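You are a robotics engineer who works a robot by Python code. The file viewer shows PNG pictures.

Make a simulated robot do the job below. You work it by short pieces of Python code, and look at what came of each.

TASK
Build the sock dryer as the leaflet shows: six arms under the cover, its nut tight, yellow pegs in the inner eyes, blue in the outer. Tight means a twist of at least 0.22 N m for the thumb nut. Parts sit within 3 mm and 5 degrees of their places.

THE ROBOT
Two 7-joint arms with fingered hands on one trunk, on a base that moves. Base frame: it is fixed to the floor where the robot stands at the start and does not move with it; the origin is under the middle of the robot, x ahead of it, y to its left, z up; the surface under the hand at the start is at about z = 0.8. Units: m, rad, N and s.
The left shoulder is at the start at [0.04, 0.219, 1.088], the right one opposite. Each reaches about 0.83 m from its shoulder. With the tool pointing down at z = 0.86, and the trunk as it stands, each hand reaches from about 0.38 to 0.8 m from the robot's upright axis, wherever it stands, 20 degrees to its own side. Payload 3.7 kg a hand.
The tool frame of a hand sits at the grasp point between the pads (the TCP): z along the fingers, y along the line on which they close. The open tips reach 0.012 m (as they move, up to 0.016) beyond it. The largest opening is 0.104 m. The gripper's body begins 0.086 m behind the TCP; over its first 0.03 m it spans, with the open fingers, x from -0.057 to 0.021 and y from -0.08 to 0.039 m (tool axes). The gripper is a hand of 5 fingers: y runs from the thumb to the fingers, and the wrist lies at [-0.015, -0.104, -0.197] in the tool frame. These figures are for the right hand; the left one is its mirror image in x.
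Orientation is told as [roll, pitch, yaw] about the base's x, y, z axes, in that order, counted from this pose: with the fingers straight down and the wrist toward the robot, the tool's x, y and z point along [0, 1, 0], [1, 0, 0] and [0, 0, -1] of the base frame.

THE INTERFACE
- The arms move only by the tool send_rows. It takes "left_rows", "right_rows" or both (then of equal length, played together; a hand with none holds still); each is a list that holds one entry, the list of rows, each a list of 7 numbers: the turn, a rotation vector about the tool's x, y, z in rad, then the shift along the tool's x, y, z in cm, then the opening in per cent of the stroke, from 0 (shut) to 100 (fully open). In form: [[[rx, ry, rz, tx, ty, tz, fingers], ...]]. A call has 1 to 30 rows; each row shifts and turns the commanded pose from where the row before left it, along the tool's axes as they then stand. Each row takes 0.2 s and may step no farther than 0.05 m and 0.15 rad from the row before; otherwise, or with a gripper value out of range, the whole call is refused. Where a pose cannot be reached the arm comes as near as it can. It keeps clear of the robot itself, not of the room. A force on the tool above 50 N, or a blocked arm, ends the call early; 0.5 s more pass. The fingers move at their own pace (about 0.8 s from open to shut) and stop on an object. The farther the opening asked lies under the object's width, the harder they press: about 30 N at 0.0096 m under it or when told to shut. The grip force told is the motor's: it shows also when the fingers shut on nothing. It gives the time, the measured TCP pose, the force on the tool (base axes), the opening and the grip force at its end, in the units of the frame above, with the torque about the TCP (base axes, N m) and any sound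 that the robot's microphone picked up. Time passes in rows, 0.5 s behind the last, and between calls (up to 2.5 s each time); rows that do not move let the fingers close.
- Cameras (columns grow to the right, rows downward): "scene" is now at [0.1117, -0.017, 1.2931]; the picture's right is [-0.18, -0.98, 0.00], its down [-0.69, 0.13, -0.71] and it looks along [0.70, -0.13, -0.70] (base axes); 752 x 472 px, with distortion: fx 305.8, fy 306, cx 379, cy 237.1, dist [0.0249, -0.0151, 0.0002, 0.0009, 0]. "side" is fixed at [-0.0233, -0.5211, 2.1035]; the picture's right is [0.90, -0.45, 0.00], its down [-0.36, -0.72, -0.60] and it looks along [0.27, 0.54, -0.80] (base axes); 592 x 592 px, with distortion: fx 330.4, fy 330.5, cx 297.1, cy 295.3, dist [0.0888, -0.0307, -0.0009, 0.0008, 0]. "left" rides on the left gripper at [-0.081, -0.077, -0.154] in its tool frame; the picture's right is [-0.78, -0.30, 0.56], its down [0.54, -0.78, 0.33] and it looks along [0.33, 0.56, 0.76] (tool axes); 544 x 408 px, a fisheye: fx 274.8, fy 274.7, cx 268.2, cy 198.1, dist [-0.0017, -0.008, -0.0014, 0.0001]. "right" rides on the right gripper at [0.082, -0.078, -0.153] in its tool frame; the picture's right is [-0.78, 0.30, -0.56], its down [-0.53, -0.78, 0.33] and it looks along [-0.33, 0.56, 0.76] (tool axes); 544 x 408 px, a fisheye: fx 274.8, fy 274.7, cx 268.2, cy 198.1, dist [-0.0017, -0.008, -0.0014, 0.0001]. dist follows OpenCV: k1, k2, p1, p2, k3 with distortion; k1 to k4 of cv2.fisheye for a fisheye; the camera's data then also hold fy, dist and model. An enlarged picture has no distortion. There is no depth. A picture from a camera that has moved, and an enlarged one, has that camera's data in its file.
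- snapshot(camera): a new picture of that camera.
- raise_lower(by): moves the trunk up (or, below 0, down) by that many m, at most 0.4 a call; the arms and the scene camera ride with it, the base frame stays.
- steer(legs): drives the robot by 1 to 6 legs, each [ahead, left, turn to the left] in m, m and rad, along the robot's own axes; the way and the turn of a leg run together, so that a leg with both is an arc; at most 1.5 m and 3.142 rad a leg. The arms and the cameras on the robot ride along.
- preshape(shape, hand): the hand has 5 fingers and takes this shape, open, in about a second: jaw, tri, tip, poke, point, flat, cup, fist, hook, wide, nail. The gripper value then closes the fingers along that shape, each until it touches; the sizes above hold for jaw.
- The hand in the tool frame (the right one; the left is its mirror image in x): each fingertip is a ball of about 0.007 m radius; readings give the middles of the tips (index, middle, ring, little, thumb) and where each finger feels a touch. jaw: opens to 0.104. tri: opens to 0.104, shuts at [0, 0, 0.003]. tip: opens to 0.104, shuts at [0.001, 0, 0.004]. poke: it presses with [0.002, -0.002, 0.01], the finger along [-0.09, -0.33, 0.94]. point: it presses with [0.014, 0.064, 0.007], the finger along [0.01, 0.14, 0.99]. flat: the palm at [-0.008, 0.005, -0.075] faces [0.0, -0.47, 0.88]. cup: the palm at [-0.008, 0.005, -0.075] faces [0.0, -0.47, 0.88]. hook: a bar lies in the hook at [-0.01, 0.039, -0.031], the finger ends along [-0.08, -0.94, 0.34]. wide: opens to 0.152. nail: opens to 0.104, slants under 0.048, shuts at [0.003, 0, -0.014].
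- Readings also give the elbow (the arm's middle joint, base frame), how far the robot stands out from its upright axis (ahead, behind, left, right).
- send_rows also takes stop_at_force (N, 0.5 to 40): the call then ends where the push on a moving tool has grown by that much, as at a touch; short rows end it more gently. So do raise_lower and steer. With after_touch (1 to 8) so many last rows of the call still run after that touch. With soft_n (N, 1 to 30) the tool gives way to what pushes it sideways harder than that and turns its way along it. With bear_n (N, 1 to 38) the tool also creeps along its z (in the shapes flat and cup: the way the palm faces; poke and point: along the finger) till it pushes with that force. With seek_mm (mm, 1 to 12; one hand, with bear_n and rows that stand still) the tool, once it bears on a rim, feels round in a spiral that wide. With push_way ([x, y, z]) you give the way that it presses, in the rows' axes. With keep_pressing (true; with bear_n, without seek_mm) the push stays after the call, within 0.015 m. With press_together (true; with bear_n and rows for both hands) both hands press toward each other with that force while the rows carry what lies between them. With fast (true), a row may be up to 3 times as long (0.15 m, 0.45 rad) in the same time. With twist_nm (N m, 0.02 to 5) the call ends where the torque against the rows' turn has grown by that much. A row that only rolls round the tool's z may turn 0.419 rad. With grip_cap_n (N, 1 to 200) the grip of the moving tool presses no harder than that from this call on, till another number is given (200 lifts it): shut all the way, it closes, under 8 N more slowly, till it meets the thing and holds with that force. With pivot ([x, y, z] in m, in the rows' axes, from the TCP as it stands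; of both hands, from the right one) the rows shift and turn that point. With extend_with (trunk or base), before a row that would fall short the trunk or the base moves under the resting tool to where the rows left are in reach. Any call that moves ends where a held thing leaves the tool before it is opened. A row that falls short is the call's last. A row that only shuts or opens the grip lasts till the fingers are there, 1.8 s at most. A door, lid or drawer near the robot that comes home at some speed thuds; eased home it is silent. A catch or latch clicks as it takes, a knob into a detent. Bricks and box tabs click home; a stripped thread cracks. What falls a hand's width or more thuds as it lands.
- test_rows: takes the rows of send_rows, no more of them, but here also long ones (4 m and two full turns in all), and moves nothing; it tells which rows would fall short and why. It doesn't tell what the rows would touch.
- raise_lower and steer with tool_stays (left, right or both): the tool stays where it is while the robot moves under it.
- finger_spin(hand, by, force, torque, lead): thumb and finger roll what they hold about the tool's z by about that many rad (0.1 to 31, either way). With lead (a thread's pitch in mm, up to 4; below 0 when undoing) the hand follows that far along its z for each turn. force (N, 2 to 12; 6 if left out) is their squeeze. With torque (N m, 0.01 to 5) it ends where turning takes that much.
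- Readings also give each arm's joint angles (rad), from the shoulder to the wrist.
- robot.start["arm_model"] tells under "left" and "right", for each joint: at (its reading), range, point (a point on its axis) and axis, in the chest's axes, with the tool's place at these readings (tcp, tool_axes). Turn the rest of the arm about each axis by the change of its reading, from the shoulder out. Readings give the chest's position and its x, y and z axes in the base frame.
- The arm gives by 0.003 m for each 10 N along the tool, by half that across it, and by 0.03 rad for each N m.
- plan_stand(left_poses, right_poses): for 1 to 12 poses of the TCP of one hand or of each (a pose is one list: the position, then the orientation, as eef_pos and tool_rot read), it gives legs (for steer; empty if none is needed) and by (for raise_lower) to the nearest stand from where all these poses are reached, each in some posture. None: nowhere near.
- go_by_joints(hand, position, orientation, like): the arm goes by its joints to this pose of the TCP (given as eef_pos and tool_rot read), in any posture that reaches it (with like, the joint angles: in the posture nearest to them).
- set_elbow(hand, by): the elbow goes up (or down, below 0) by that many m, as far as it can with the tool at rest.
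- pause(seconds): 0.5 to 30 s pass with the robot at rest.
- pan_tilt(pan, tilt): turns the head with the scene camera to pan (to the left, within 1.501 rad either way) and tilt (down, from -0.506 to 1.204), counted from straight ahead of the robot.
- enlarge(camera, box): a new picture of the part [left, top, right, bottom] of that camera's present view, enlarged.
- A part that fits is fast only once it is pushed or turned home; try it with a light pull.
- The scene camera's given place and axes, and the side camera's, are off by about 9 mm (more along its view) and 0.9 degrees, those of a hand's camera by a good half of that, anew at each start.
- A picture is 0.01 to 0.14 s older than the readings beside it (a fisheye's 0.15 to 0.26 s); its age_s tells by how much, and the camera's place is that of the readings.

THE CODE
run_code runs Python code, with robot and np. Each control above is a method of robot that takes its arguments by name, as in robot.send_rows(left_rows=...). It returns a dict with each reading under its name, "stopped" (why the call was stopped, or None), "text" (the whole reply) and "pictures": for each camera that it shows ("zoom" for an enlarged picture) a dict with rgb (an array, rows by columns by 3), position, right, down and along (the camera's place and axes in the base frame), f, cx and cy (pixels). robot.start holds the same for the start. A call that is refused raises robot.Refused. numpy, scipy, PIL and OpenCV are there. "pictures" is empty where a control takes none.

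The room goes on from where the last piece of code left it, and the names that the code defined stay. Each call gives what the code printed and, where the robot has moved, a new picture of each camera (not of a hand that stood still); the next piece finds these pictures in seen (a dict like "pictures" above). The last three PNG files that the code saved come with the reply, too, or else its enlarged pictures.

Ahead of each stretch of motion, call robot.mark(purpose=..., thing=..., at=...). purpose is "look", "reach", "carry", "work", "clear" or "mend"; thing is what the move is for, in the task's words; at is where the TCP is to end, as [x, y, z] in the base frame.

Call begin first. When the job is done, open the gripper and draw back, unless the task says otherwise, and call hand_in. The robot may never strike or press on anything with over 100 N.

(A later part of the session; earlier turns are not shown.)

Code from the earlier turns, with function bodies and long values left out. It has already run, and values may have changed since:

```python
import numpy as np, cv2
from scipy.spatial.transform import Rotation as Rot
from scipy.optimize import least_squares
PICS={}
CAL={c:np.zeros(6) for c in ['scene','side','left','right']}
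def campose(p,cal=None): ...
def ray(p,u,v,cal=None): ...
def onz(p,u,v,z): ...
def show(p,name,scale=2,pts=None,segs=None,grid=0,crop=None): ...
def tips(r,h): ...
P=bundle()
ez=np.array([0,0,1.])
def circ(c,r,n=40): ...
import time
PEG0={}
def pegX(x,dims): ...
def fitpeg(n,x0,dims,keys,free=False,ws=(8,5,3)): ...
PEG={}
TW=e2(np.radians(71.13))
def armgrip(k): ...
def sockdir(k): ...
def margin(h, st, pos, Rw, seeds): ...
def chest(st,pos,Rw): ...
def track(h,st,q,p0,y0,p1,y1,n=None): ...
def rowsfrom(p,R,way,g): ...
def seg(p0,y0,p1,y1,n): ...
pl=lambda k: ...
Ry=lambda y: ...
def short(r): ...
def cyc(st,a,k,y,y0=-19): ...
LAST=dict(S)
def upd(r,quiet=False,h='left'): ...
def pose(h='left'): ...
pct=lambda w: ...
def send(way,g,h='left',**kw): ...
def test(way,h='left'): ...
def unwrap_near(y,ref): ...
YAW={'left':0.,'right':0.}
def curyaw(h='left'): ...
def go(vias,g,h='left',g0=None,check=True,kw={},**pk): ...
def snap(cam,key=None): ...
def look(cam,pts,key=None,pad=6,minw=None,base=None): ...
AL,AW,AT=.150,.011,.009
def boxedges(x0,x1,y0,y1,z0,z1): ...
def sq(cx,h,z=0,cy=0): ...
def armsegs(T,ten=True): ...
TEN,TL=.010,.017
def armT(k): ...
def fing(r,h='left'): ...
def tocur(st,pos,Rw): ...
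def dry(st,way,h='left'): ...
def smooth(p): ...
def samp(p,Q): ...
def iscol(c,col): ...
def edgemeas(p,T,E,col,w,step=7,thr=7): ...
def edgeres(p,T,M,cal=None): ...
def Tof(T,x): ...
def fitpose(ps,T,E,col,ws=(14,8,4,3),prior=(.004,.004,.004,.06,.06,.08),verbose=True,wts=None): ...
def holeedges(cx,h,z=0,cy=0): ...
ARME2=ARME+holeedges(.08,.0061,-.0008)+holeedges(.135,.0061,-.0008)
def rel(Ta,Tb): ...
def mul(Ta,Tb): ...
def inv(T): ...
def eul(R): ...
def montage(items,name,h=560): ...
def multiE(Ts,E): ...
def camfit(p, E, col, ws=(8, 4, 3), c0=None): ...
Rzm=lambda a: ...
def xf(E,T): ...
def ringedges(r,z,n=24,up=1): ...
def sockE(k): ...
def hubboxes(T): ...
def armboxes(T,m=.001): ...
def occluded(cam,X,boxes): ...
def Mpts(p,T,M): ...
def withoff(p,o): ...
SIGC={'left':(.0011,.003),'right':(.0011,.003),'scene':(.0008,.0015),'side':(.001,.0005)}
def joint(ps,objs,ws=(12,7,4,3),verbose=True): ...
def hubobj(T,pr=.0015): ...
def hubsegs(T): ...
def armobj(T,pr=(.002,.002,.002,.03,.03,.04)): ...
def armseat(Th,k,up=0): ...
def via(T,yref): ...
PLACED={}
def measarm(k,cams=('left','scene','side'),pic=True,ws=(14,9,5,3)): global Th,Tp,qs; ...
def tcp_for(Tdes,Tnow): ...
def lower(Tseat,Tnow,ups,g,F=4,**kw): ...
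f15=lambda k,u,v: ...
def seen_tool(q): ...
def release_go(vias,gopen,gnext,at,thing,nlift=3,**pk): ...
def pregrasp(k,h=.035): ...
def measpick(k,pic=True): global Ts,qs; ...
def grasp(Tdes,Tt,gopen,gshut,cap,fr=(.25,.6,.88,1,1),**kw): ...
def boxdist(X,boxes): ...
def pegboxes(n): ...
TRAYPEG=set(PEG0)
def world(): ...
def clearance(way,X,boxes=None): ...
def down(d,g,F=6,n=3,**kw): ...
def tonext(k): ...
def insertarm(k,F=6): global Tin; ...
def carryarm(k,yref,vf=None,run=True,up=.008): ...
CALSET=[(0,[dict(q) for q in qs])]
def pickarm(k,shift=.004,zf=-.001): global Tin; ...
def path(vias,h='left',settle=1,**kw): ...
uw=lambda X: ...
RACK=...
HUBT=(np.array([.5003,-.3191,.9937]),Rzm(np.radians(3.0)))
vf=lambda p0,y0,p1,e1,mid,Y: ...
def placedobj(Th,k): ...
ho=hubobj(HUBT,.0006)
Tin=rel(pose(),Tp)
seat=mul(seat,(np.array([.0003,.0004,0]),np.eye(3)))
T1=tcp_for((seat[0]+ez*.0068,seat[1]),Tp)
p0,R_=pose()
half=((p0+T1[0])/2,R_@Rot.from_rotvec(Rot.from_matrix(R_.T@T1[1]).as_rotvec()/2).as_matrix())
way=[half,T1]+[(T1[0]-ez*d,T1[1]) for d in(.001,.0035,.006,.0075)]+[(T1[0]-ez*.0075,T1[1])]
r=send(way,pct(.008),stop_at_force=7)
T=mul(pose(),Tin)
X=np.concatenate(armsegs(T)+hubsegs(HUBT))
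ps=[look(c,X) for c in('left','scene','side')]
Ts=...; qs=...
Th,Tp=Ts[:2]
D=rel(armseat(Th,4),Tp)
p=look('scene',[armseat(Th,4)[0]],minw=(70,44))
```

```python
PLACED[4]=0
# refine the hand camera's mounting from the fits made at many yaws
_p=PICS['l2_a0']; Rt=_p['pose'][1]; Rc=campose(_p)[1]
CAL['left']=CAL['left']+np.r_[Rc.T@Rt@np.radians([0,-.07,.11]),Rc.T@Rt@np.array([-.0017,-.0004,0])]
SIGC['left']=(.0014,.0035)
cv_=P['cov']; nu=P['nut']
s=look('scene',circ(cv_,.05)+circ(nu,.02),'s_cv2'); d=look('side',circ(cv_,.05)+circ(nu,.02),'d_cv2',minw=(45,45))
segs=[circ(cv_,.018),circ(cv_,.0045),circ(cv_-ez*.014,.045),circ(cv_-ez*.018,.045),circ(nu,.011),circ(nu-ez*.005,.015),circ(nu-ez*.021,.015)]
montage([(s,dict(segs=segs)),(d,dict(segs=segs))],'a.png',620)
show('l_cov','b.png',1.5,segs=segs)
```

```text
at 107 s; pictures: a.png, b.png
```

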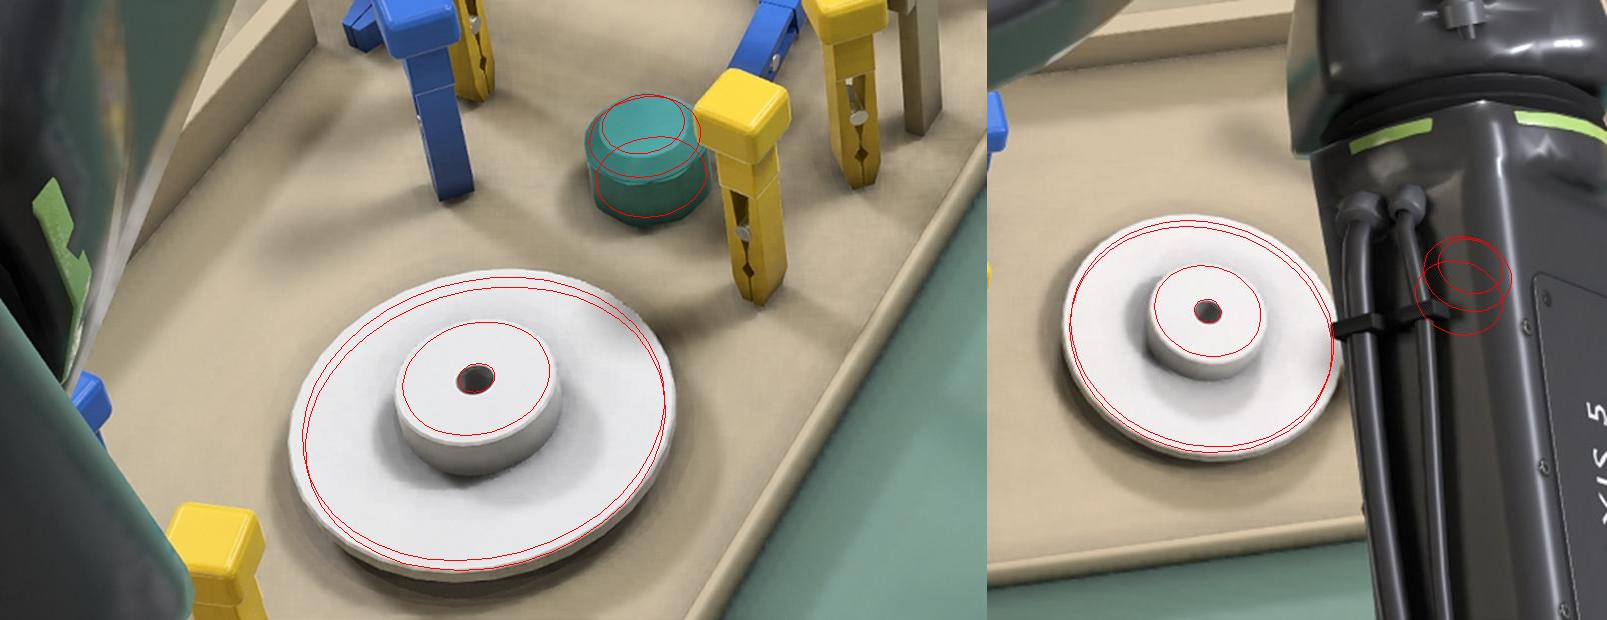

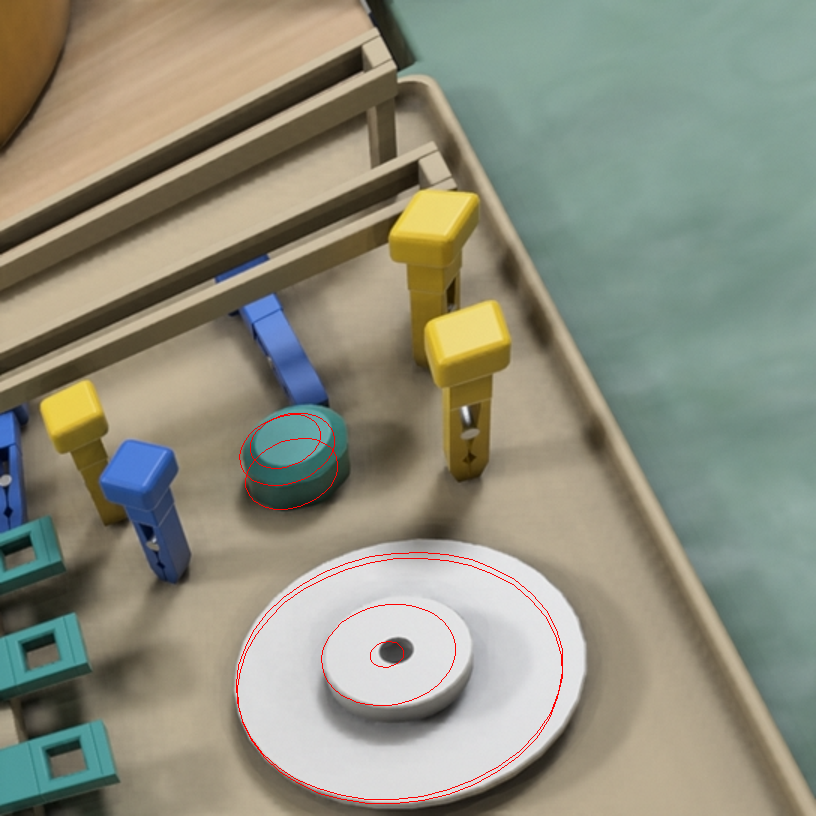

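```python
sc=620/472
def ringfit(c,obs,z0,fixr=None):
    def f(x): return [np.linalg.norm((onz(p,u,v,x[1])-c)[:2])-(fixr or x[0]) for p,u,v in obs]
    s_=least_squares(f,[.03,z0]); return (s_.x*1000).round(1),(s_.fun*1000).round(1)
S_=lambda *a:[(s,(u+.5)/sc-.5,(v+.5)/sc-.5) for u,v in a]
print('disc top',ringfit(cv_,S_((289,440),(505,268),(675,395),(440,572),(340,325),(620,505)),.815))
print('disc bottom',ringfit(cv_,S_((440,581),(560,552)),.81,.048))
print('boss top',ringfit(cv_,S_((395,385),(557,370),(468,445),(485,313)),.828))
print('boss base',ringfit(cv_,S_((470,475),(520,462)),.815,.02))
print('nut shoulder',ringfit(nu,S_((585,150),(640,180),(610,174),(690,165),(650,93)),.82))
print('nut top',ringfit(nu,S_((599,125),(640,156),(688,120),(650,92)),.826))
print('nut base',ringfit(nu,S_((640,226),(610,218),(685,212)),.805,.016))
for nm,uv in[('B4',(455,197)),('Y4',(757,303)),('Y5',(860,186))]:
    c,d_=ray(s,uv[0]/sc,uv[1]/sc); t=((PEG0[nm]-c)[:2]@d_[:2]-.005)/(d_[:2]@d_[:2]); print(nm,'foot',c+d_*t)
```

```text
disc top (array([ 48.2, 815.6]), array([-0.2, -1. , -0.5,  0.9,  1.4, -0.7]))
disc bottom (array([ 30. , 811.9]), array([ 1.1, -1. ]))
boss top (array([ 20.4, 828.7]), array([-0.4, -0.6,  0.5,  0.5]))
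boss base (array([ 30. , 815.7]), array([ 0.2, -0.2]))
nut shoulder (array([ 16.4, 821.7]), array([ 0.1, -0.3, -0.3,  0.5, -0.1]))
nut top (array([ 11.9, 826.6]), array([-0., -0.,  0.,  0.]))
nut base (array([ 30. , 803.4]), array([ 0.4,  0.7, -0.9]))
B4 foot [0.6291 0.0644 0.8081]
Y4 foot [ 0.6001 -0.0225  0.8054]
Y5 foot [ 0.6424 -0.0446  0.8068]
at 107 s; pictures: none, as the robot has not moved
```

```python
def handballs(w,shape='tri'):
    a=w/2+.0065; k=np.clip((w-.02)/.08,0,1); L=[]
    def chain(*js):
        for (p,r),(q,s) in zip(js[:-1],js[1:]):
            for t in np.linspace(0,1,5): L.append(np.r_[np.array(p)*(1-t)+np.array(q)*t,r*(1-t)+s*t])
    xi=-.009 if shape=='tri' else -.002
    chain(((xi,a,.0045),.008),((xi,a+.008-.006*k,-.007),.0095),((-.009,a+.015-.02*k,-.032),.0105),((-.009,.02,-.078),.013))
    if shape=='tri': chain(((.0085,a,.004),.008),((.0085,a+.017-.008*k,-.005),.0095),((.0085,a+.028-.02*k,-.032),.0105),((.009,.024,-.078),.013))
    else: chain(((.009,-.004,-.056),.008),((.009,.006,-.044),.0095),((.009,.03,-.042),.0105),((.009,.024,-.08),.013))
    chain(((.025,-.005,-.06),.008),((.025,.003,-.047),.0095),((.026,.026,-.045),.0105),((.027,.02,-.08),.013))
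    chain(((.037,-.006,-.066),.008),((.038,.0,-.055),.009),((.041,.018,-.054),.01),((.045,.012,-.08),.013))
    chain(((0,-a,.004),.009),((0,-a-.0105+.008*k,-.0155),.011),((.002,-a-.014+.022*k,-.048),.014),((.003,-.035,-.08),.02))
    for x in(0,.035): chain(((x,.01,-.095),.022),((x*.7+.004,-.06,-.125),.025),((.015,-.09,-.175),.045))
    L.append([-.083,-.08,-.158,.028])
    return np.array(L)
def handclear(T,B,boxes): return (boxdist(B[:,:3]@T[1].T+T[0],boxes)-B[:,3]).min()
def pegboxes(n):
    x=PEG[n]; T=(x[:3],Rzm(x[3])); return [(T,np.array([-.009,-.009,-.012]),np.array([.009,.009,0])),(T,np.array([-.006,-.006,-.072]),np.array([.006,.006,-.012]))]
for n in PEG: PEG[n][:3]=PEG0[n]; PEG[n][2]=.8765
for n,a in dict(B1=-17,B2=-27,B3=-6,Y1=-2,Y2=-25,Y3=-16,B4=30,Y4=-3,Y5=40,Y6=45).items(): PEG[n][3]=np.radians(a)
def traybx(ex=()): return sum([pegboxes(n) for n in TRAYPEG if n not in ex],[])+RACK
for y in range(-100,41,10):
    print(y,round(1000*min(handclear((np.r_[cv_[:2],.8286+h],Ry(y)),handballs(.05),traybx()) for h in(0,.015,.03,.05)),1),end=' | ')
print()
for y in range(-130,111,10):
    print(y,round(1000*min(handclear((np.r_[nu[:2],.819+h],Ry(y)),handballs(.04,'tip'),traybx()) for h in(0,.015,.03,.045,.06)),1),end=' | ')
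```

```text
-100 20.0 | -90 23.7 | -80 20.1 | -70 12.5 | -60 8.0 | -50 9.1 | -40 14.9 | -30 20.6 | -20 23.1 | -10 22.3 | 0 18.3 | 10 15.8 | 20 16.2 | 30 20.8 | 40 28.1 | 
-130 -5.2 | -120 -9.7 | -110 -6.0 | -100 -4.5 | -90 -4.5 | -80 -7.0 | -70 -8.1 | -60 -7.2 | -50 -6.2 | -40 -4.2 | -30 -4.6 | -20 -6.9 | -10 -8.0 | 0 -8.0 | 10 -6.9 | 20 -7.1 | 30 -10.0 | 40 -8.9 | 50 -12.7 | 60 -9.6 | 70 -4.1 | 80 1.3 | 90 -2.6 | 100 -6.1 | 110 -5.5 |
at 107 s; pictures: none, as the robot has not moved
```

```python
def wayclear(way,B,boxes):
    p,R=pose(); out=[]
    for p1,R1 in way:
        dR=Rot.from_matrix(R.T@R1).as_rotvec()
        out.append(min(handclear((p+(p1-p)*s,R@Rot.from_rotvec(dR*s).as_matrix()),B,boxes) for s in(.33,.67,1))); p,R=p1,R1
    return (np.array(out)*1000).round().astype(int)
TRAYOFF=TW*.0018+ez*-.0005     # where my map puts the hand, minus its reading, over the tray
p0,_=pose(); e0=np.degrees(LAST['left_tool_rot']); pg=np.r_[cv_[:2],.8286+.04]-TRAYOFF
vias=[(p0+ez*.06,e0),(np.r_[p0[:2]*.45+pg[:2]*.55,1.075],-25),(pg+ez*.08,-25),(pg,-25)]
print(wayclear(path(vias,v=.046),handballs(.05),world()))
r=release_go(vias,pct(.032),pct(.051),pg-ez*.04,("arm","cover"),v=.046,w=.145)
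COVE=ringedges(.048,-.013,24)+ringedges(.048,-.017,24,-1)+ringedges(.020,0,16)+[(a,b,n1,-n2) for a,b,n1,n2 in ringedges(.0047,0,6)]
def covsegs(T): return [np.array(circ(np.array([0,0,z]),r_))@T[1].T+T[0] for r_,z in[(.048,-.013),(.048,-.017),(.02,0),(.0046,0)]]
COVT=(cv_.copy(),np.eye(3))
def lookL(X,key=None,off=None,**kw):
    p=look('left',X,key,**kw)
    if off is not None: p['position']=np.array(p['position'])+off
    return p
p=lookL(np.concatenate(covsegs(COVT)),off=TRAYOFF); s=look('scene',np.concatenate(covsegs(COVT))); 
montage([(p,dict(segs=covsegs(COVT),pts=tips(LAST,'left')+TRAYOFF)),(s,dict(segs=covsegs(COVT),pts=tips(LAST,'left')+TRAYOFF))],'a.png',600)
```

```text
[10 18 40 23 25 39 58 59 46 46 65 91 70 41 25 23 23]
t 111.8 left [0.5507 0.0361 0.8657] [ -0.1  -0.1 -24.6] F [0.3, 0.1, 0.0] T [0.03, -0.02, 0.04] w 0.0493 g 0.1 stop None ["left joints allow a turn about the tool's z of: [0.349, -2.269]"]
at 112 s; pictures: scene, left, side, a.png
```

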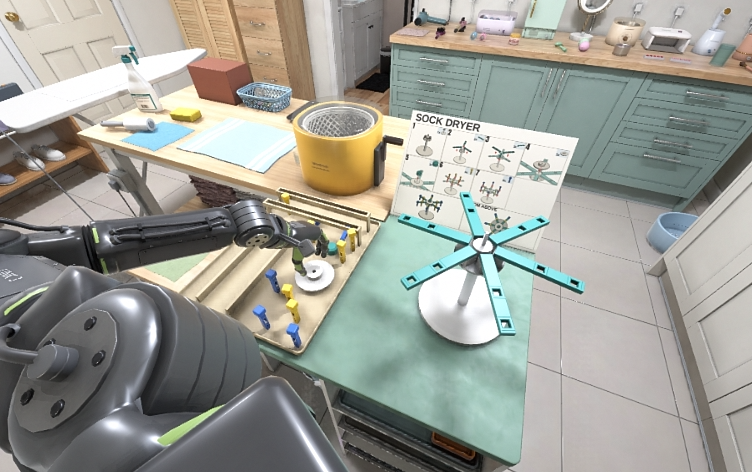

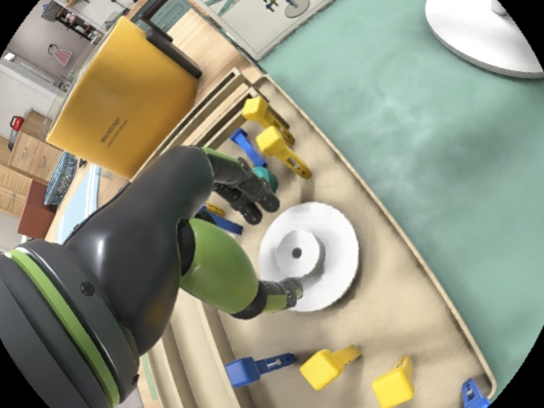

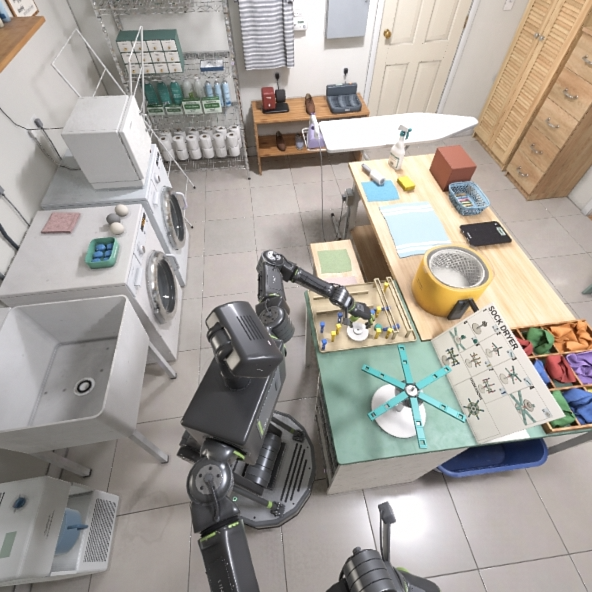

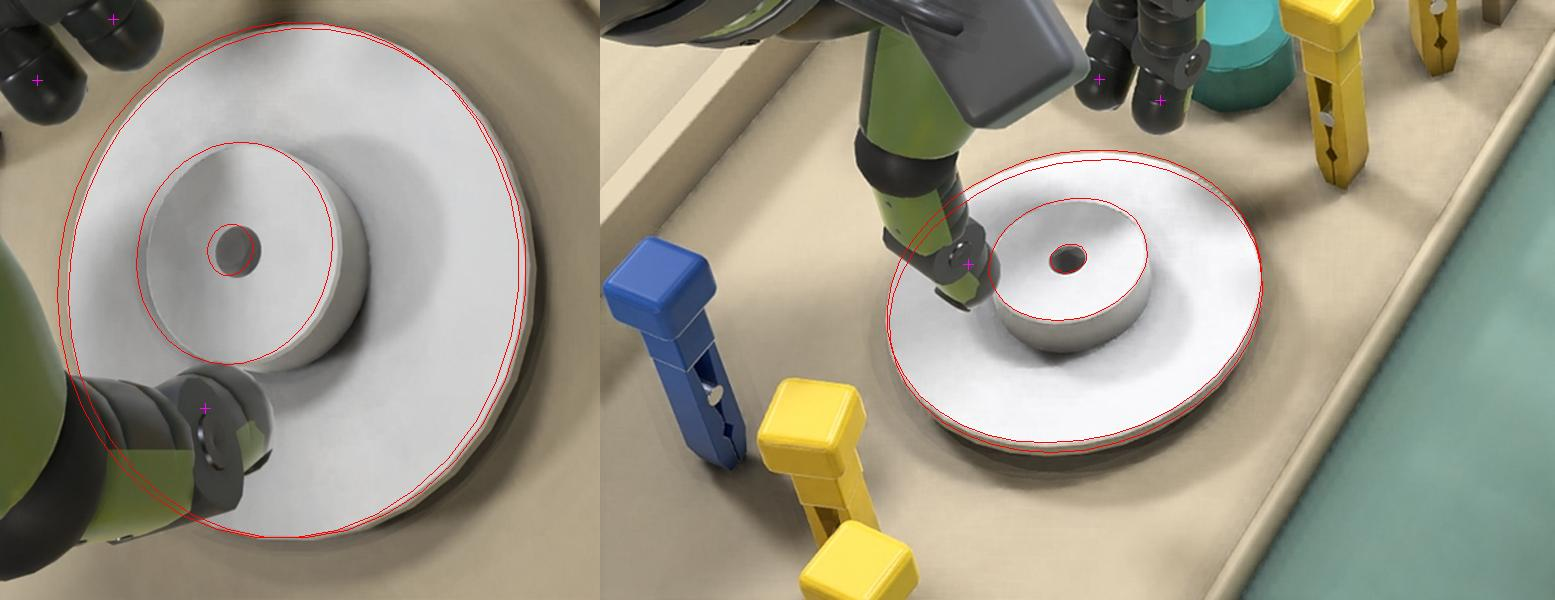

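```python
def covobj(T,pr=(.0005,.0005,.0005,.002,.002,.001),**k): return dict(T=T,E=COVE,col='W',prior=np.array(pr),step=6,**k)
Ts,qs,C=joint([p,s],[covobj(COVT)],ws=(14,9,5,3),verbose=2); COVT=Ts[0]; Tt=seen_tool(qs[0]); print('tool-cover',((Tt[0]-COVT[0])*1000).round(1),'seen-read',((Tt[0]-pose()[0])*1000).round(1))
snap('left','l_covhover'); 
for n in('B1','Y1','Y2','Y4','Y5','B3'):
    try: lookL([PEG[n][:3],PEG[n][:3]-ez*.07],'lc_'+n,pad=28,off=Tt[0]-pose()[0])
    except Exception as e: print(n,e)
X=np.concatenate(sum([armsegs(armseat(HUBT,k)) for k in range(6)],[])); ps=[look('scene',X),look('side',X),look('scene',np.concatenate(hubsegs(HUBT)))]
Ts,q2,C=joint(ps,[hubobj(HUBT,.001)]+[dict(armobj(armseat(HUBT,k),(.0008,.0008,.001,.02,.02,.02)),E=ARME2) for k in range(6)],ws=(8,5,3),verbose=0)
for k in range(6): D=rel(armseat(Ts[0],k),Ts[k+1]); print(k,((D[0]+D[1]@[TEN,0,0]-[TEN,0,0])*1000).round(1),eul(D[1]))
print(Ts[0][0],eul(Ts[0][1]))
show(q2[2],'a.png',1.2)
```

```text
[('W', 'left', 319, 0.76), ('W', 'scene', 172, 0.51)]
  d [([-0.2, -0.0, -0.1], [-0.02, -0.0, -0.0]), ([-0.3, -0.1, 1.0], [0.15, -0.18, 0.0]), ([0.5, 0.1, -0.2], [-0.0, -0.01, -0.01])]
tool-cover [-0.6 -0.5 36.1] seen-read [ 0.3  1.8 -1.1]
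0 [ 1.1 -0.   0.8] [0.  2.6 0.1]
1 [ 0.8 -0.4  0.2] [0.1 2.4 0.7]
2 [ 0.2 -0.8 -0. ] [0.4 1.  1.2]
3 [-0.   0.7 -0.2] [-1.2  2.3 -0.2]
4 [ 0.8  0.8 -0.2] [ 0.   2.4 -0.6]
5 [ 1.4 -0.   0.4] [-0.3  2.6 -0.3]
[ 0.4999 -0.3185  0.9935] [-0.  -0.   2.9]
at 112 s; pictures: a.png
```

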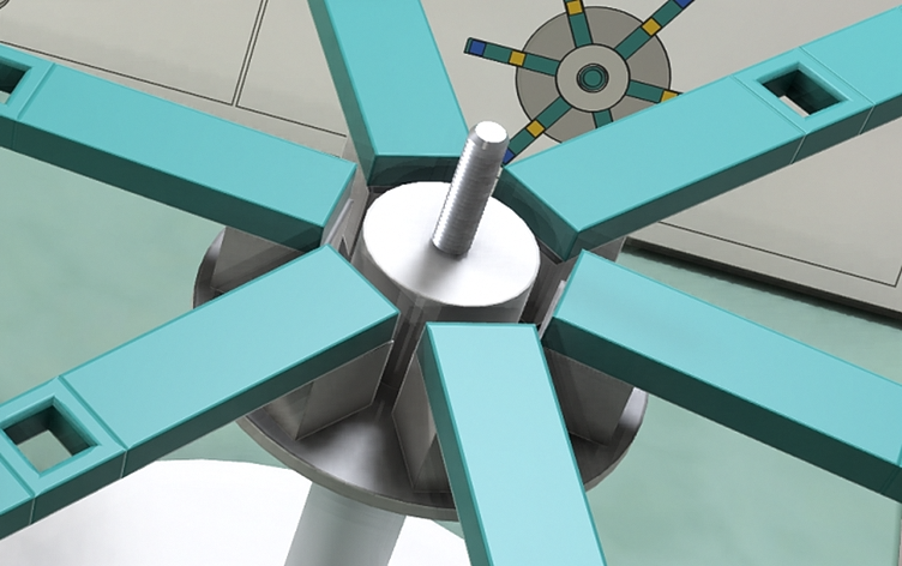

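```python
HUBT=(np.array([.5001,-.3188,.9936]),Rzm(np.radians(2.95)))
r=grasp((COVT[0]+ez*.0000,Ry(-25)),Tt,pct(.051),pct(.025),20,fr=(.25,.6,.88,1,1))
X=np.concatenate(covsegs(COVT)); p=lookL(X,off=TRAYOFF); s=look('scene',X)
Ts,qs,C=joint([p,s],[covobj(COVT,(.002,.002,.0006,.02,.02,.001))],ws=(14,9,5,3),verbose=2); a=rel(seen_tool(qs[0]),Ts[0]); print(a[0]*1000,a[1][:,2])
montage([(q,dict(segs=covsegs(Ts[0]))) for q in qs],'a.png',450)
```

```text
t 114.0 left [0.5513 0.0354 0.8309] [ -0.2   0.2 -25.1] F [1.7, 0.3, 0.8] T [-0.01, 0.02, 0.03] w 0.0325 g 19.3 stop None ["left joints allow a turn about the tool's z of: [0.175, -0.175]"]
['left_fingertips: [[-0.0085, 0.024, 0.0043], [0.0091, 0.0229, 0.0037], [0.025, -0.0074, -0.0592], [0.0363, -0.0084, -0.0654], [-0.0008, -0.0223, 0.0035]]', 'left_touch: [[-0.0081, 0.0192, 0.0027], [0.0056, 0.0191, 0.0035], -, -, [-0.0017, -0.0166, 0.003]]']
  [('W', 'left', 214, 0.58), ('W', 'scene', 134, 0.42)]
  d [([1.2, -1.1, 0.2], [0.31, 0.07, 0.0]), ([-0.5, -0.5, -0.5], [-0.04, 0.02, -0.01]), ([-0.0, 0.3, -0.1], [0.04, 0.02, 0.03])]
[-0.5443  1.1648 -0.9533] [-0.0086  0.003  -1.    ]
at 114 s; pictures: scene, left, side, a.png
```

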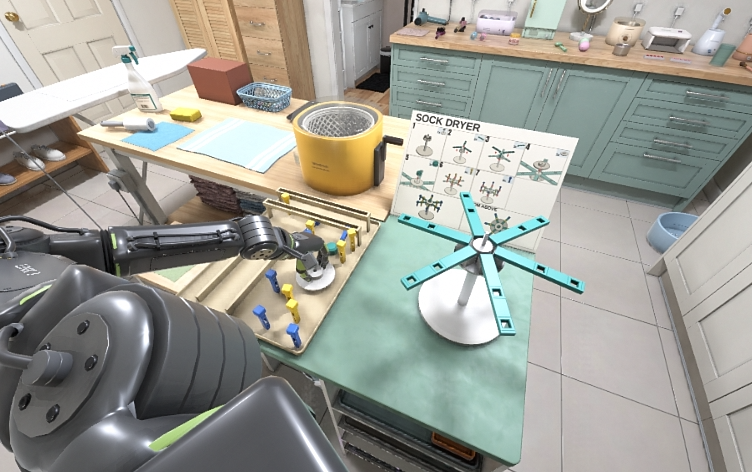

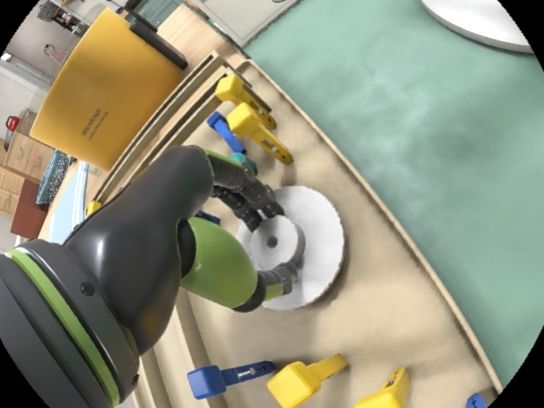

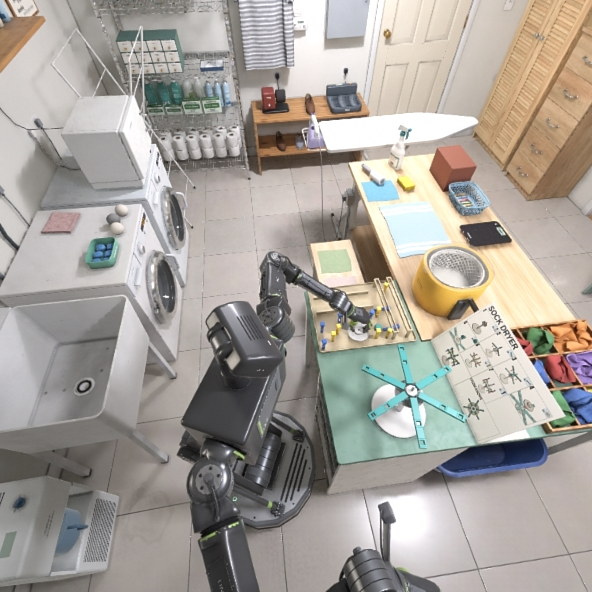

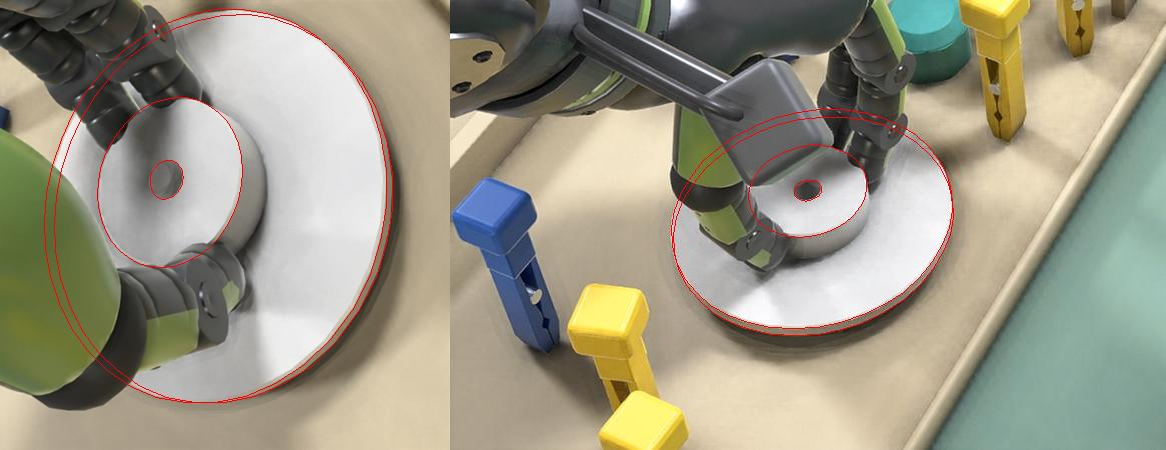

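```python
Cin=(a[0]*[1,1,0]+[-.0005,0,0],a[1])
STUD=.040
p0,_=pose(); Rr=Ry(-68); p1=HUBT[0]+ez*(STUD+.007+.017)-Rr@Cin[0]
vias=[(p0+ez*.095,-25),(np.r_[p0[:2]*.9+p1[:2]*.1,1.0],-30),(np.r_[p0[:2]*.45+p1[:2]*.55,1.085],-52),(p1+ez*.022,-68),(p1,-68)]
way=path(vias,v=.042,blend=.025); Xc=np.array(circ(np.array([0,0,-.017]),.048,24)+circ(np.array([0,0,-.024]),.02,12))@Cin[1].T+Cin[0]
c=clearance(way,Xc[:24]); print(c,test(way)); assert c.min()>12
robot.mark(purpose="carry",thing="cover",at=[float(v) for v in p1-ez*.038])
r=send(way,pct(.025)); YAW['left']=-68
ARMS={k:mul(armseat(HUBT,k),(np.zeros(3),np.eye(3))) for k in range(6)}
ARMREL={k:rel(HUBT,T) for k,T in enumerate(joint(ps,[hubobj(HUBT,.0005)]+[dict(armobj(armseat(HUBT,k),(.0008,.0008,.001,.03,.03,.03)),E=ARME2) for k in range(6)],ws=(8,5,3),verbose=0)[0][1:])}
def covboxes(T): return [(mul(T,(np.zeros(3),Rzm(k*np.pi/8))),np.array([-.048,-.01,-.017]),np.array([.048,.01,-.0135])) for k in range(8)]+[(mul(T,(np.zeros(3),Rzm(k*np.pi/4))),np.array([-.018,-.007,-.014]),np.array([.018,.007,-.001])) for k in range(4)]
def starobj(T,pr=.0008):
    return dict(T=T,E=sum([xf(ARME2,ARMREL[k]) for k in range(6)],[]),col='T',prior=np.array([pr,pr,pr/2,.002,.002,.008]),step=9,boxes=lambda T:sum([armboxes(mul(T,ARMREL[k]),-.001)[:1] for k in range(6)],[]),self=True)
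def meascov():
    global Th,Tp,qs
    T=mul(pose(),Cin); X=np.concatenate(covsegs(T)+[np.array(circ(HUBT[0],.09))]); ps=[look(c,X) for c in('left','scene','side')]
    co=covobj(T,(.002,.002,.002,.03,.03,.001),boxes=lambda T:covboxes(T))
    Ts,qs,C=joint(ps,[starobj(HUBT),co],ws=(14,9,5,3),verbose=2); Th,Tp=Ts
    print(' cover underside centre vs stud top mm',((Tp[0]+Tp[1]@[0,0,-.017]-Th[0]-ez*STUD)*1000).round(2),'axis',Tp[1][:,2])
    segs=covsegs(Tp)+[circ(Th[0]+ez*STUD,.003)]+sum([armsegs(mul(Th,ARMREL[k]),0) for k in range(6)],[])
    montage([(q,dict(segs=segs)) for q in qs],'a.png',480)
meascov()
```

```text
[24 22 20 38 72 86 54 40 42 57 60 32 30 38 38 38] every row is in reach
t 117.5 left [ 0.5006 -0.3169  1.0562] [  0.    0.  -68.2] F [0.2, -0.1, -1.3] T [0.05, -0.02, 0.0] w 0.0298 g 16.0 stop None ["left joints allow a turn about the tool's z of: [2.967, -2.967]"]
  [('T', 'left', 369, 0.37), ('W', 'left', 147, 0.8), ('T', 'scene', 568, 0.23), ('W', 'scene', 149, 0.69), ('T', 'side', 409, 0.31), ('W', 'side', 131, 0.69)]
  d [([0.7, 1.0, 0.1], [-0.03, 0.0, 0.0]), ([-0.0, -0.6, -1.2], [-0.98, -0.19, 0.0]), ([-1.2, -1.6, 0.0], [-0.14, -0.08, -0.03]), ([-0.1, -0.2, 0.0], [-0.03, 0.01, -0.02]), ([-0.3, -0.3, -0.4], [-0.0, 0.01, -0.0])]
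 cover underside centre vs stud top mm [-0.58 -1.4   4.27] axis [-0.0102  0.0111  0.9999]
at 118 s; pictures: scene, left, side, a.png
```

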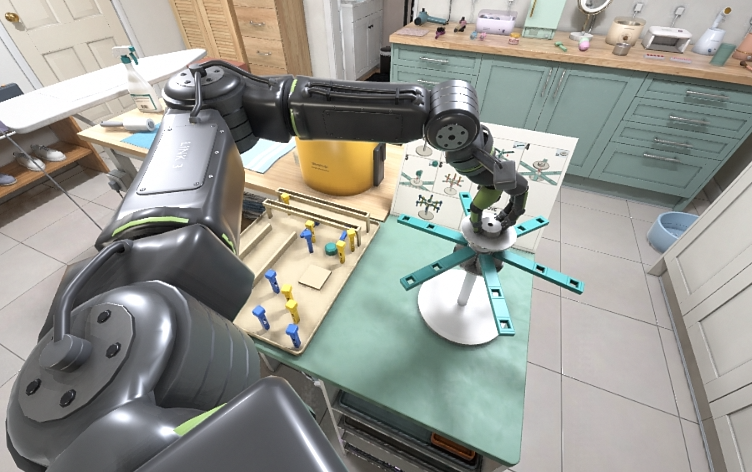

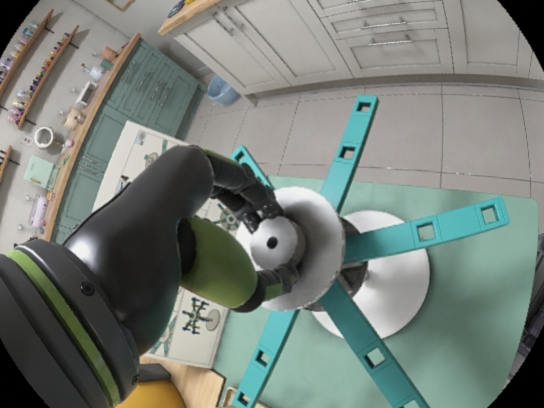

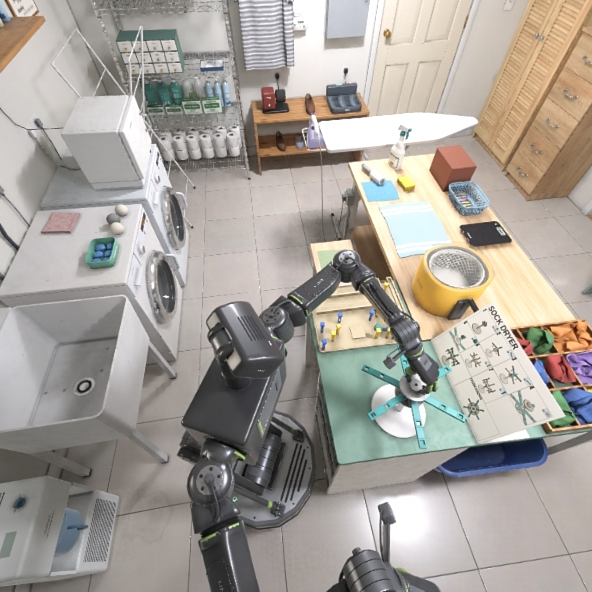

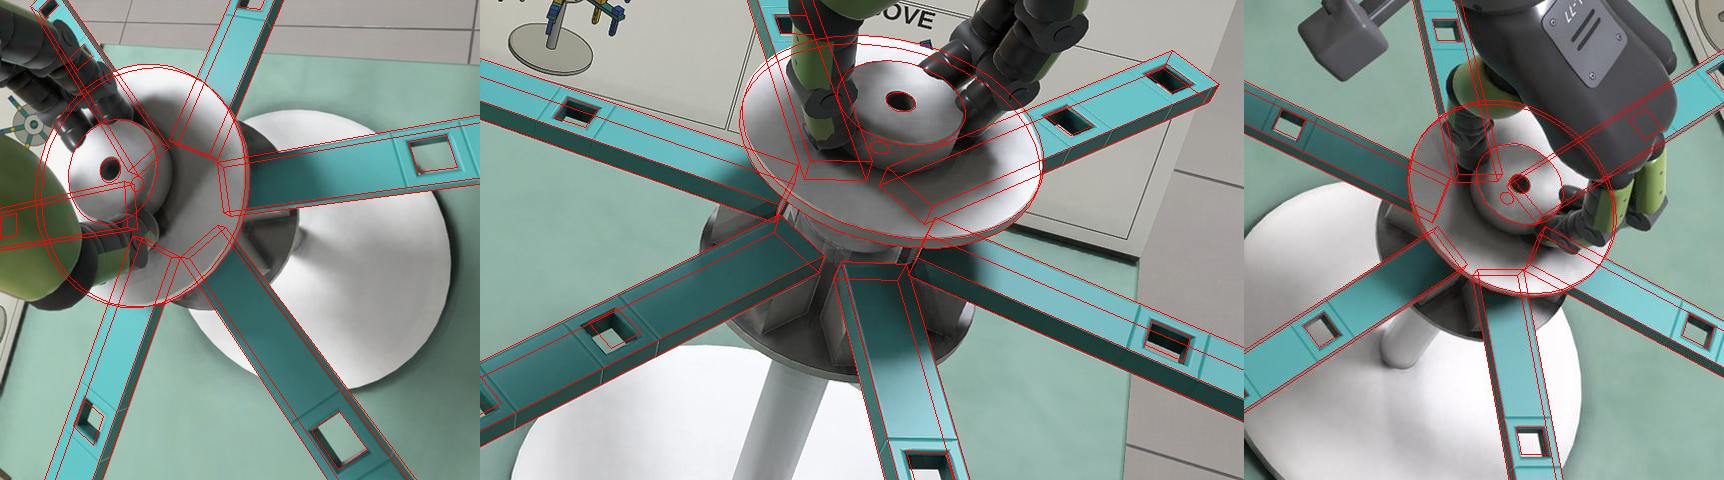

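```python
def level(T):  # same place, axis upright
    z=T[1][:,2]; ax=np.cross(z,ez); return T[0],Rot.from_rotvec(ax/np.linalg.norm(ax)*np.arcsin(np.linalg.norm(ax))).as_matrix()@T[1]
Cin=rel(pose(),Tp); seat=(Th[0]+[-.0002,.0002,AT+.017+.0005],level(Tp)[1])
r=lower(seat,Tp,[.034,.033,.0315,.0295,.027,.022,.016,.010,.005,.002,0,-.001],pct(.025),F=5)
meascov()
```

```text
t 120.3 left [ 0.501  -0.3154  1.023 ] [ -0.4   0.3 -68.2] F [0.3, -0.2, 3.0] T [-0.01, -0.01, 0.0] w 0.0298 g 15.4 stop None ["left joints allow a turn about the tool's z of: [3.142, -2.967]"]
 above seat by mm 1.5
['left_fingertips: [[-0.0094, 0.0229, 0.0034], [0.0092, 0.0222, 0.0042], [0.0247, -0.0051, -0.0651], [0.037, -0.0056, -0.0705], [-0.0002, -0.0217, 0.0028]]', 'left_touch: [[-0.0077, 0.0182, 0.0036], [0.0078, 0.0191, 0.0038], -, -, [-0.0013, -0.0177, 0.0032]]']
  [('T', 'left', 336, 0.36), ('W', 'left', 131, 0.5), ('T', 'scene', 504, 0.38), ('W', 'scene', 165, 0.52), ('T', 'side', 372, 0.43), ('W', 'side', 126, 0.85)]
  d [([0.3, 1.0, 0.3], [-0.15, -0.01, 0.06]), ([-0.2, -0.3, -0.6], [0.47, -0.17, 0.0]), ([0.2, -1.3, -1.1], [-0.04, -0.08, -0.03]), ([0.1, -0.4, -0.3], [0.02, 0.04, -0.05]), ([-0.7, -0.3, -0.5], [-0.0, 0.01, 0.0])]
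 cover underside centre vs stud top mm [ -0.03  -0.03 -29.66] axis [-0.0044 -0.0001  1.    ]
at 120 s; pictures: scene, left, side, a.png
```

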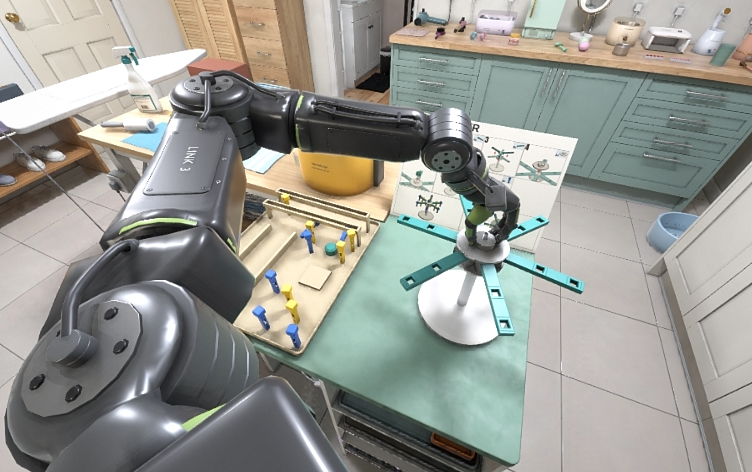

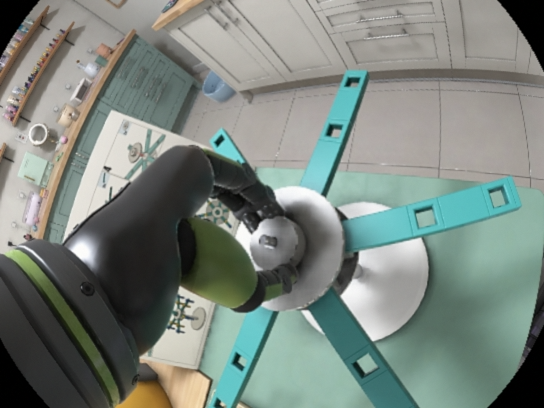

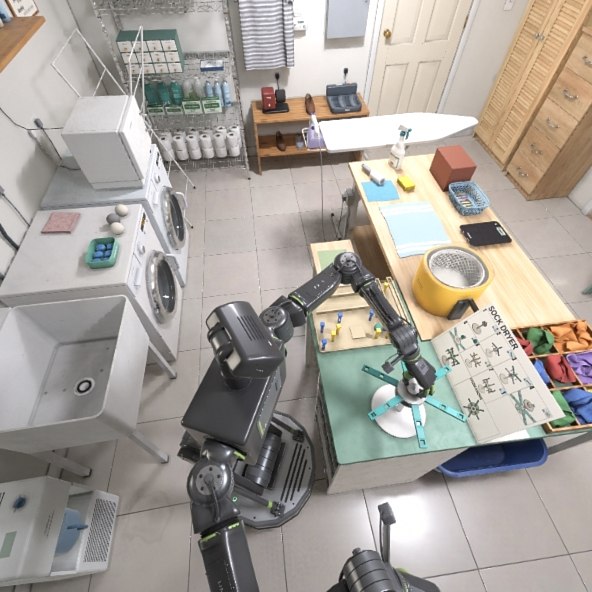

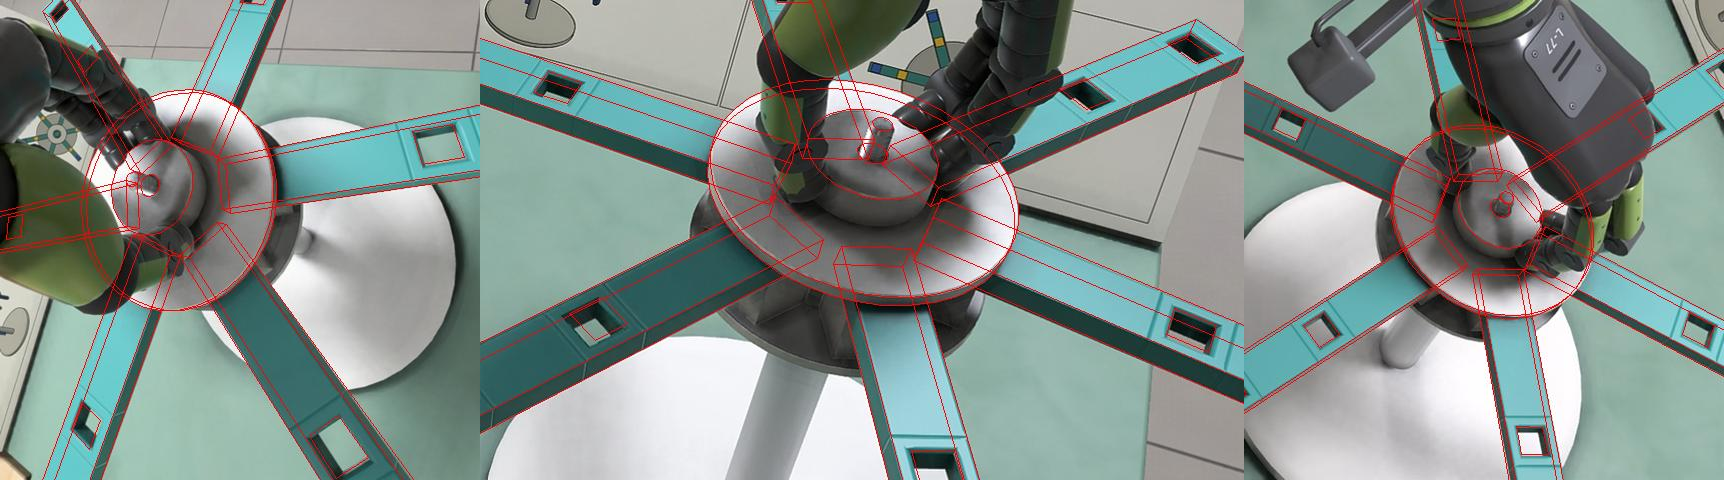

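```python
_edgemeas=edgemeas
def edgemeas(p,T,E,col,w,step=7,thr=7):
    if any(len(e)>4 for e in E):
        cam=T[1].T@(campose(p)[0]-T[0]); E2=[]
        for e in E:
            if len(e)==4: E2.append(e); continue
            a,b,n1,n2,r_=e; v=cam-(a+b)/2; v/=np.linalg.norm(v); f1,f2=n1@v,n2@v
            if f1*f2>0: continue
            t=(b-a)/np.linalg.norm(b-a); n=np.cross(t,v); n/=np.linalg.norm(n); n*=np.sign(n@(n1+n2)); o=-r_*(n1+n2)+r_*n
            E2.append((a+o+t*r_*.6,b+o-t*r_*.6,v,n-.01*v-v*(n@v)))
        E=E2
    return _edgemeas(p,T,E,col,w,step,thr)
PH,PS,PL=.012,.0057,.072
def pegE(PH=PH,hw=.009,PS=PS):
    E=[(*e,.0022) for e in boxedges(-hw,hw,-hw,hw,-PH,0)]
    E+=[(*e,.0003) for e in boxedges(-PS,PS,-PS,PS,-.061,-PH) if e[0][2]!=e[1][2]]
    return E
PEGE=pegE()
def pegbx(T): return [(T,np.array([-.0078,-.0078,-PH+.001]),np.array([.0078,.0078,-.001])),(T,np.array([-.005,-.005,-PL]),np.array([.005,.005,-PH]))]
def pegobj(T,col,pr,**k): return dict(T=T,E=PEGE,col=col,prior=np.array(pr),step=4,boxes=pegbx,self=True,**k)
def pegsegs(T): return [np.array([e[0],e[1]])@T[1].T+T[0] for e in boxedges(-.009,.009,-.009,.009,-PH,0)+boxedges(-PS,PS,-PS,PS,-PL,-PH)]
PEGT={n:(PEG[n][:3].copy(),Rzm(PEG[n][3])) for n in PEG}
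look('scene',[PEGT[n][0] for n in('Y3','B4','Y4','Y5')]+[PEGT['Y4'][0]-ez*.07,PEGT['B4'][0]-ez*.07],'s_far2',pad=8); look('scene',[PEGT[n][0] for n in('B1','B2','B3','Y1','Y2')]+[PEGT['B3'][0]-ez*.07],'s_near2',pad=8)
look('scene',[PEGT['Y6'][0]],'s_y6',minw=(90,56))
for k in['l_pegN','l_cov','l_pegF']:
    if not PICS[k].get('fixed'): PICS[k]['position']=np.array(PICS[k]['position'])+TW*.0022; PICS[k]['fixed']=1
def fitgroup(names,keys):
    for it in range(2):
        objs=[pegobj(PEGT[n],n[0],(.0015,.0015,.0006,.002,.002,.25)) for n in names]
        Ts,qs,C=joint([PICS[k] for k in keys],objs,ws=(9,6,4,3) if it==0 else (3,2.5),verbose=0)
        for i,(n,T) in enumerate(zip(names,Ts)):
            PEGT[n]=T
            if it: print(n,T[0],eul(T[1])[2],'+-',np.degrees(np.sqrt(C[6*i+5,6*i+5])).round(1))
    return qs
t0=time.time()
qa=fitgroup(['Y3','B4','Y4','Y5','Y6'],['s_far2','s_cov','l_cov','l_pegF','d_pegF','s_pegF','s_y6'])
qb_=fitgroup(['B1','B2','B3','Y1','Y2'],['s_near2','s_pegN','l_pegN','d_pegN']); print(time.time()-t0)
segs=sum([pegsegs(T) for T in PEGT.values()],[])
montage([(qa[0],dict(segs=segs)),(qb_[0],dict(segs=segs))],'a.png',560); montage([(qa[3],dict(segs=segs)),(qb_[2],dict(segs=segs))],'b.png',640)
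```

```text
Y3 [0.6734 0.0696 0.8771] -15.0 +- 1.7
B4 [0.6375 0.067  0.8764] 20.9 +- 1.3
Y4 [ 0.6073 -0.0228  0.8766] -23.7 +- 1.8
Y5 [ 0.6506 -0.043   0.8763] 22.7 +- 1.6
Y6 [0.7847 0.1672 0.8767] 43.7 +- 2.0
B1 [0.5036 0.1194 0.8767] -22.1 +- 2.2
B2 [0.4098 0.1132 0.8766] -28.2 +- 1.5
B3 [0.3749 0.0356 0.8763] -11.5 +- 1.5
Y1 [0.467  0.0728 0.8766] -3.2 +- 1.8
Y2 [0.4285 0.0517 0.8766] -22.7 +- 1.7
52.31792688369751
at 120 s; pictures: a.png, b.png
```

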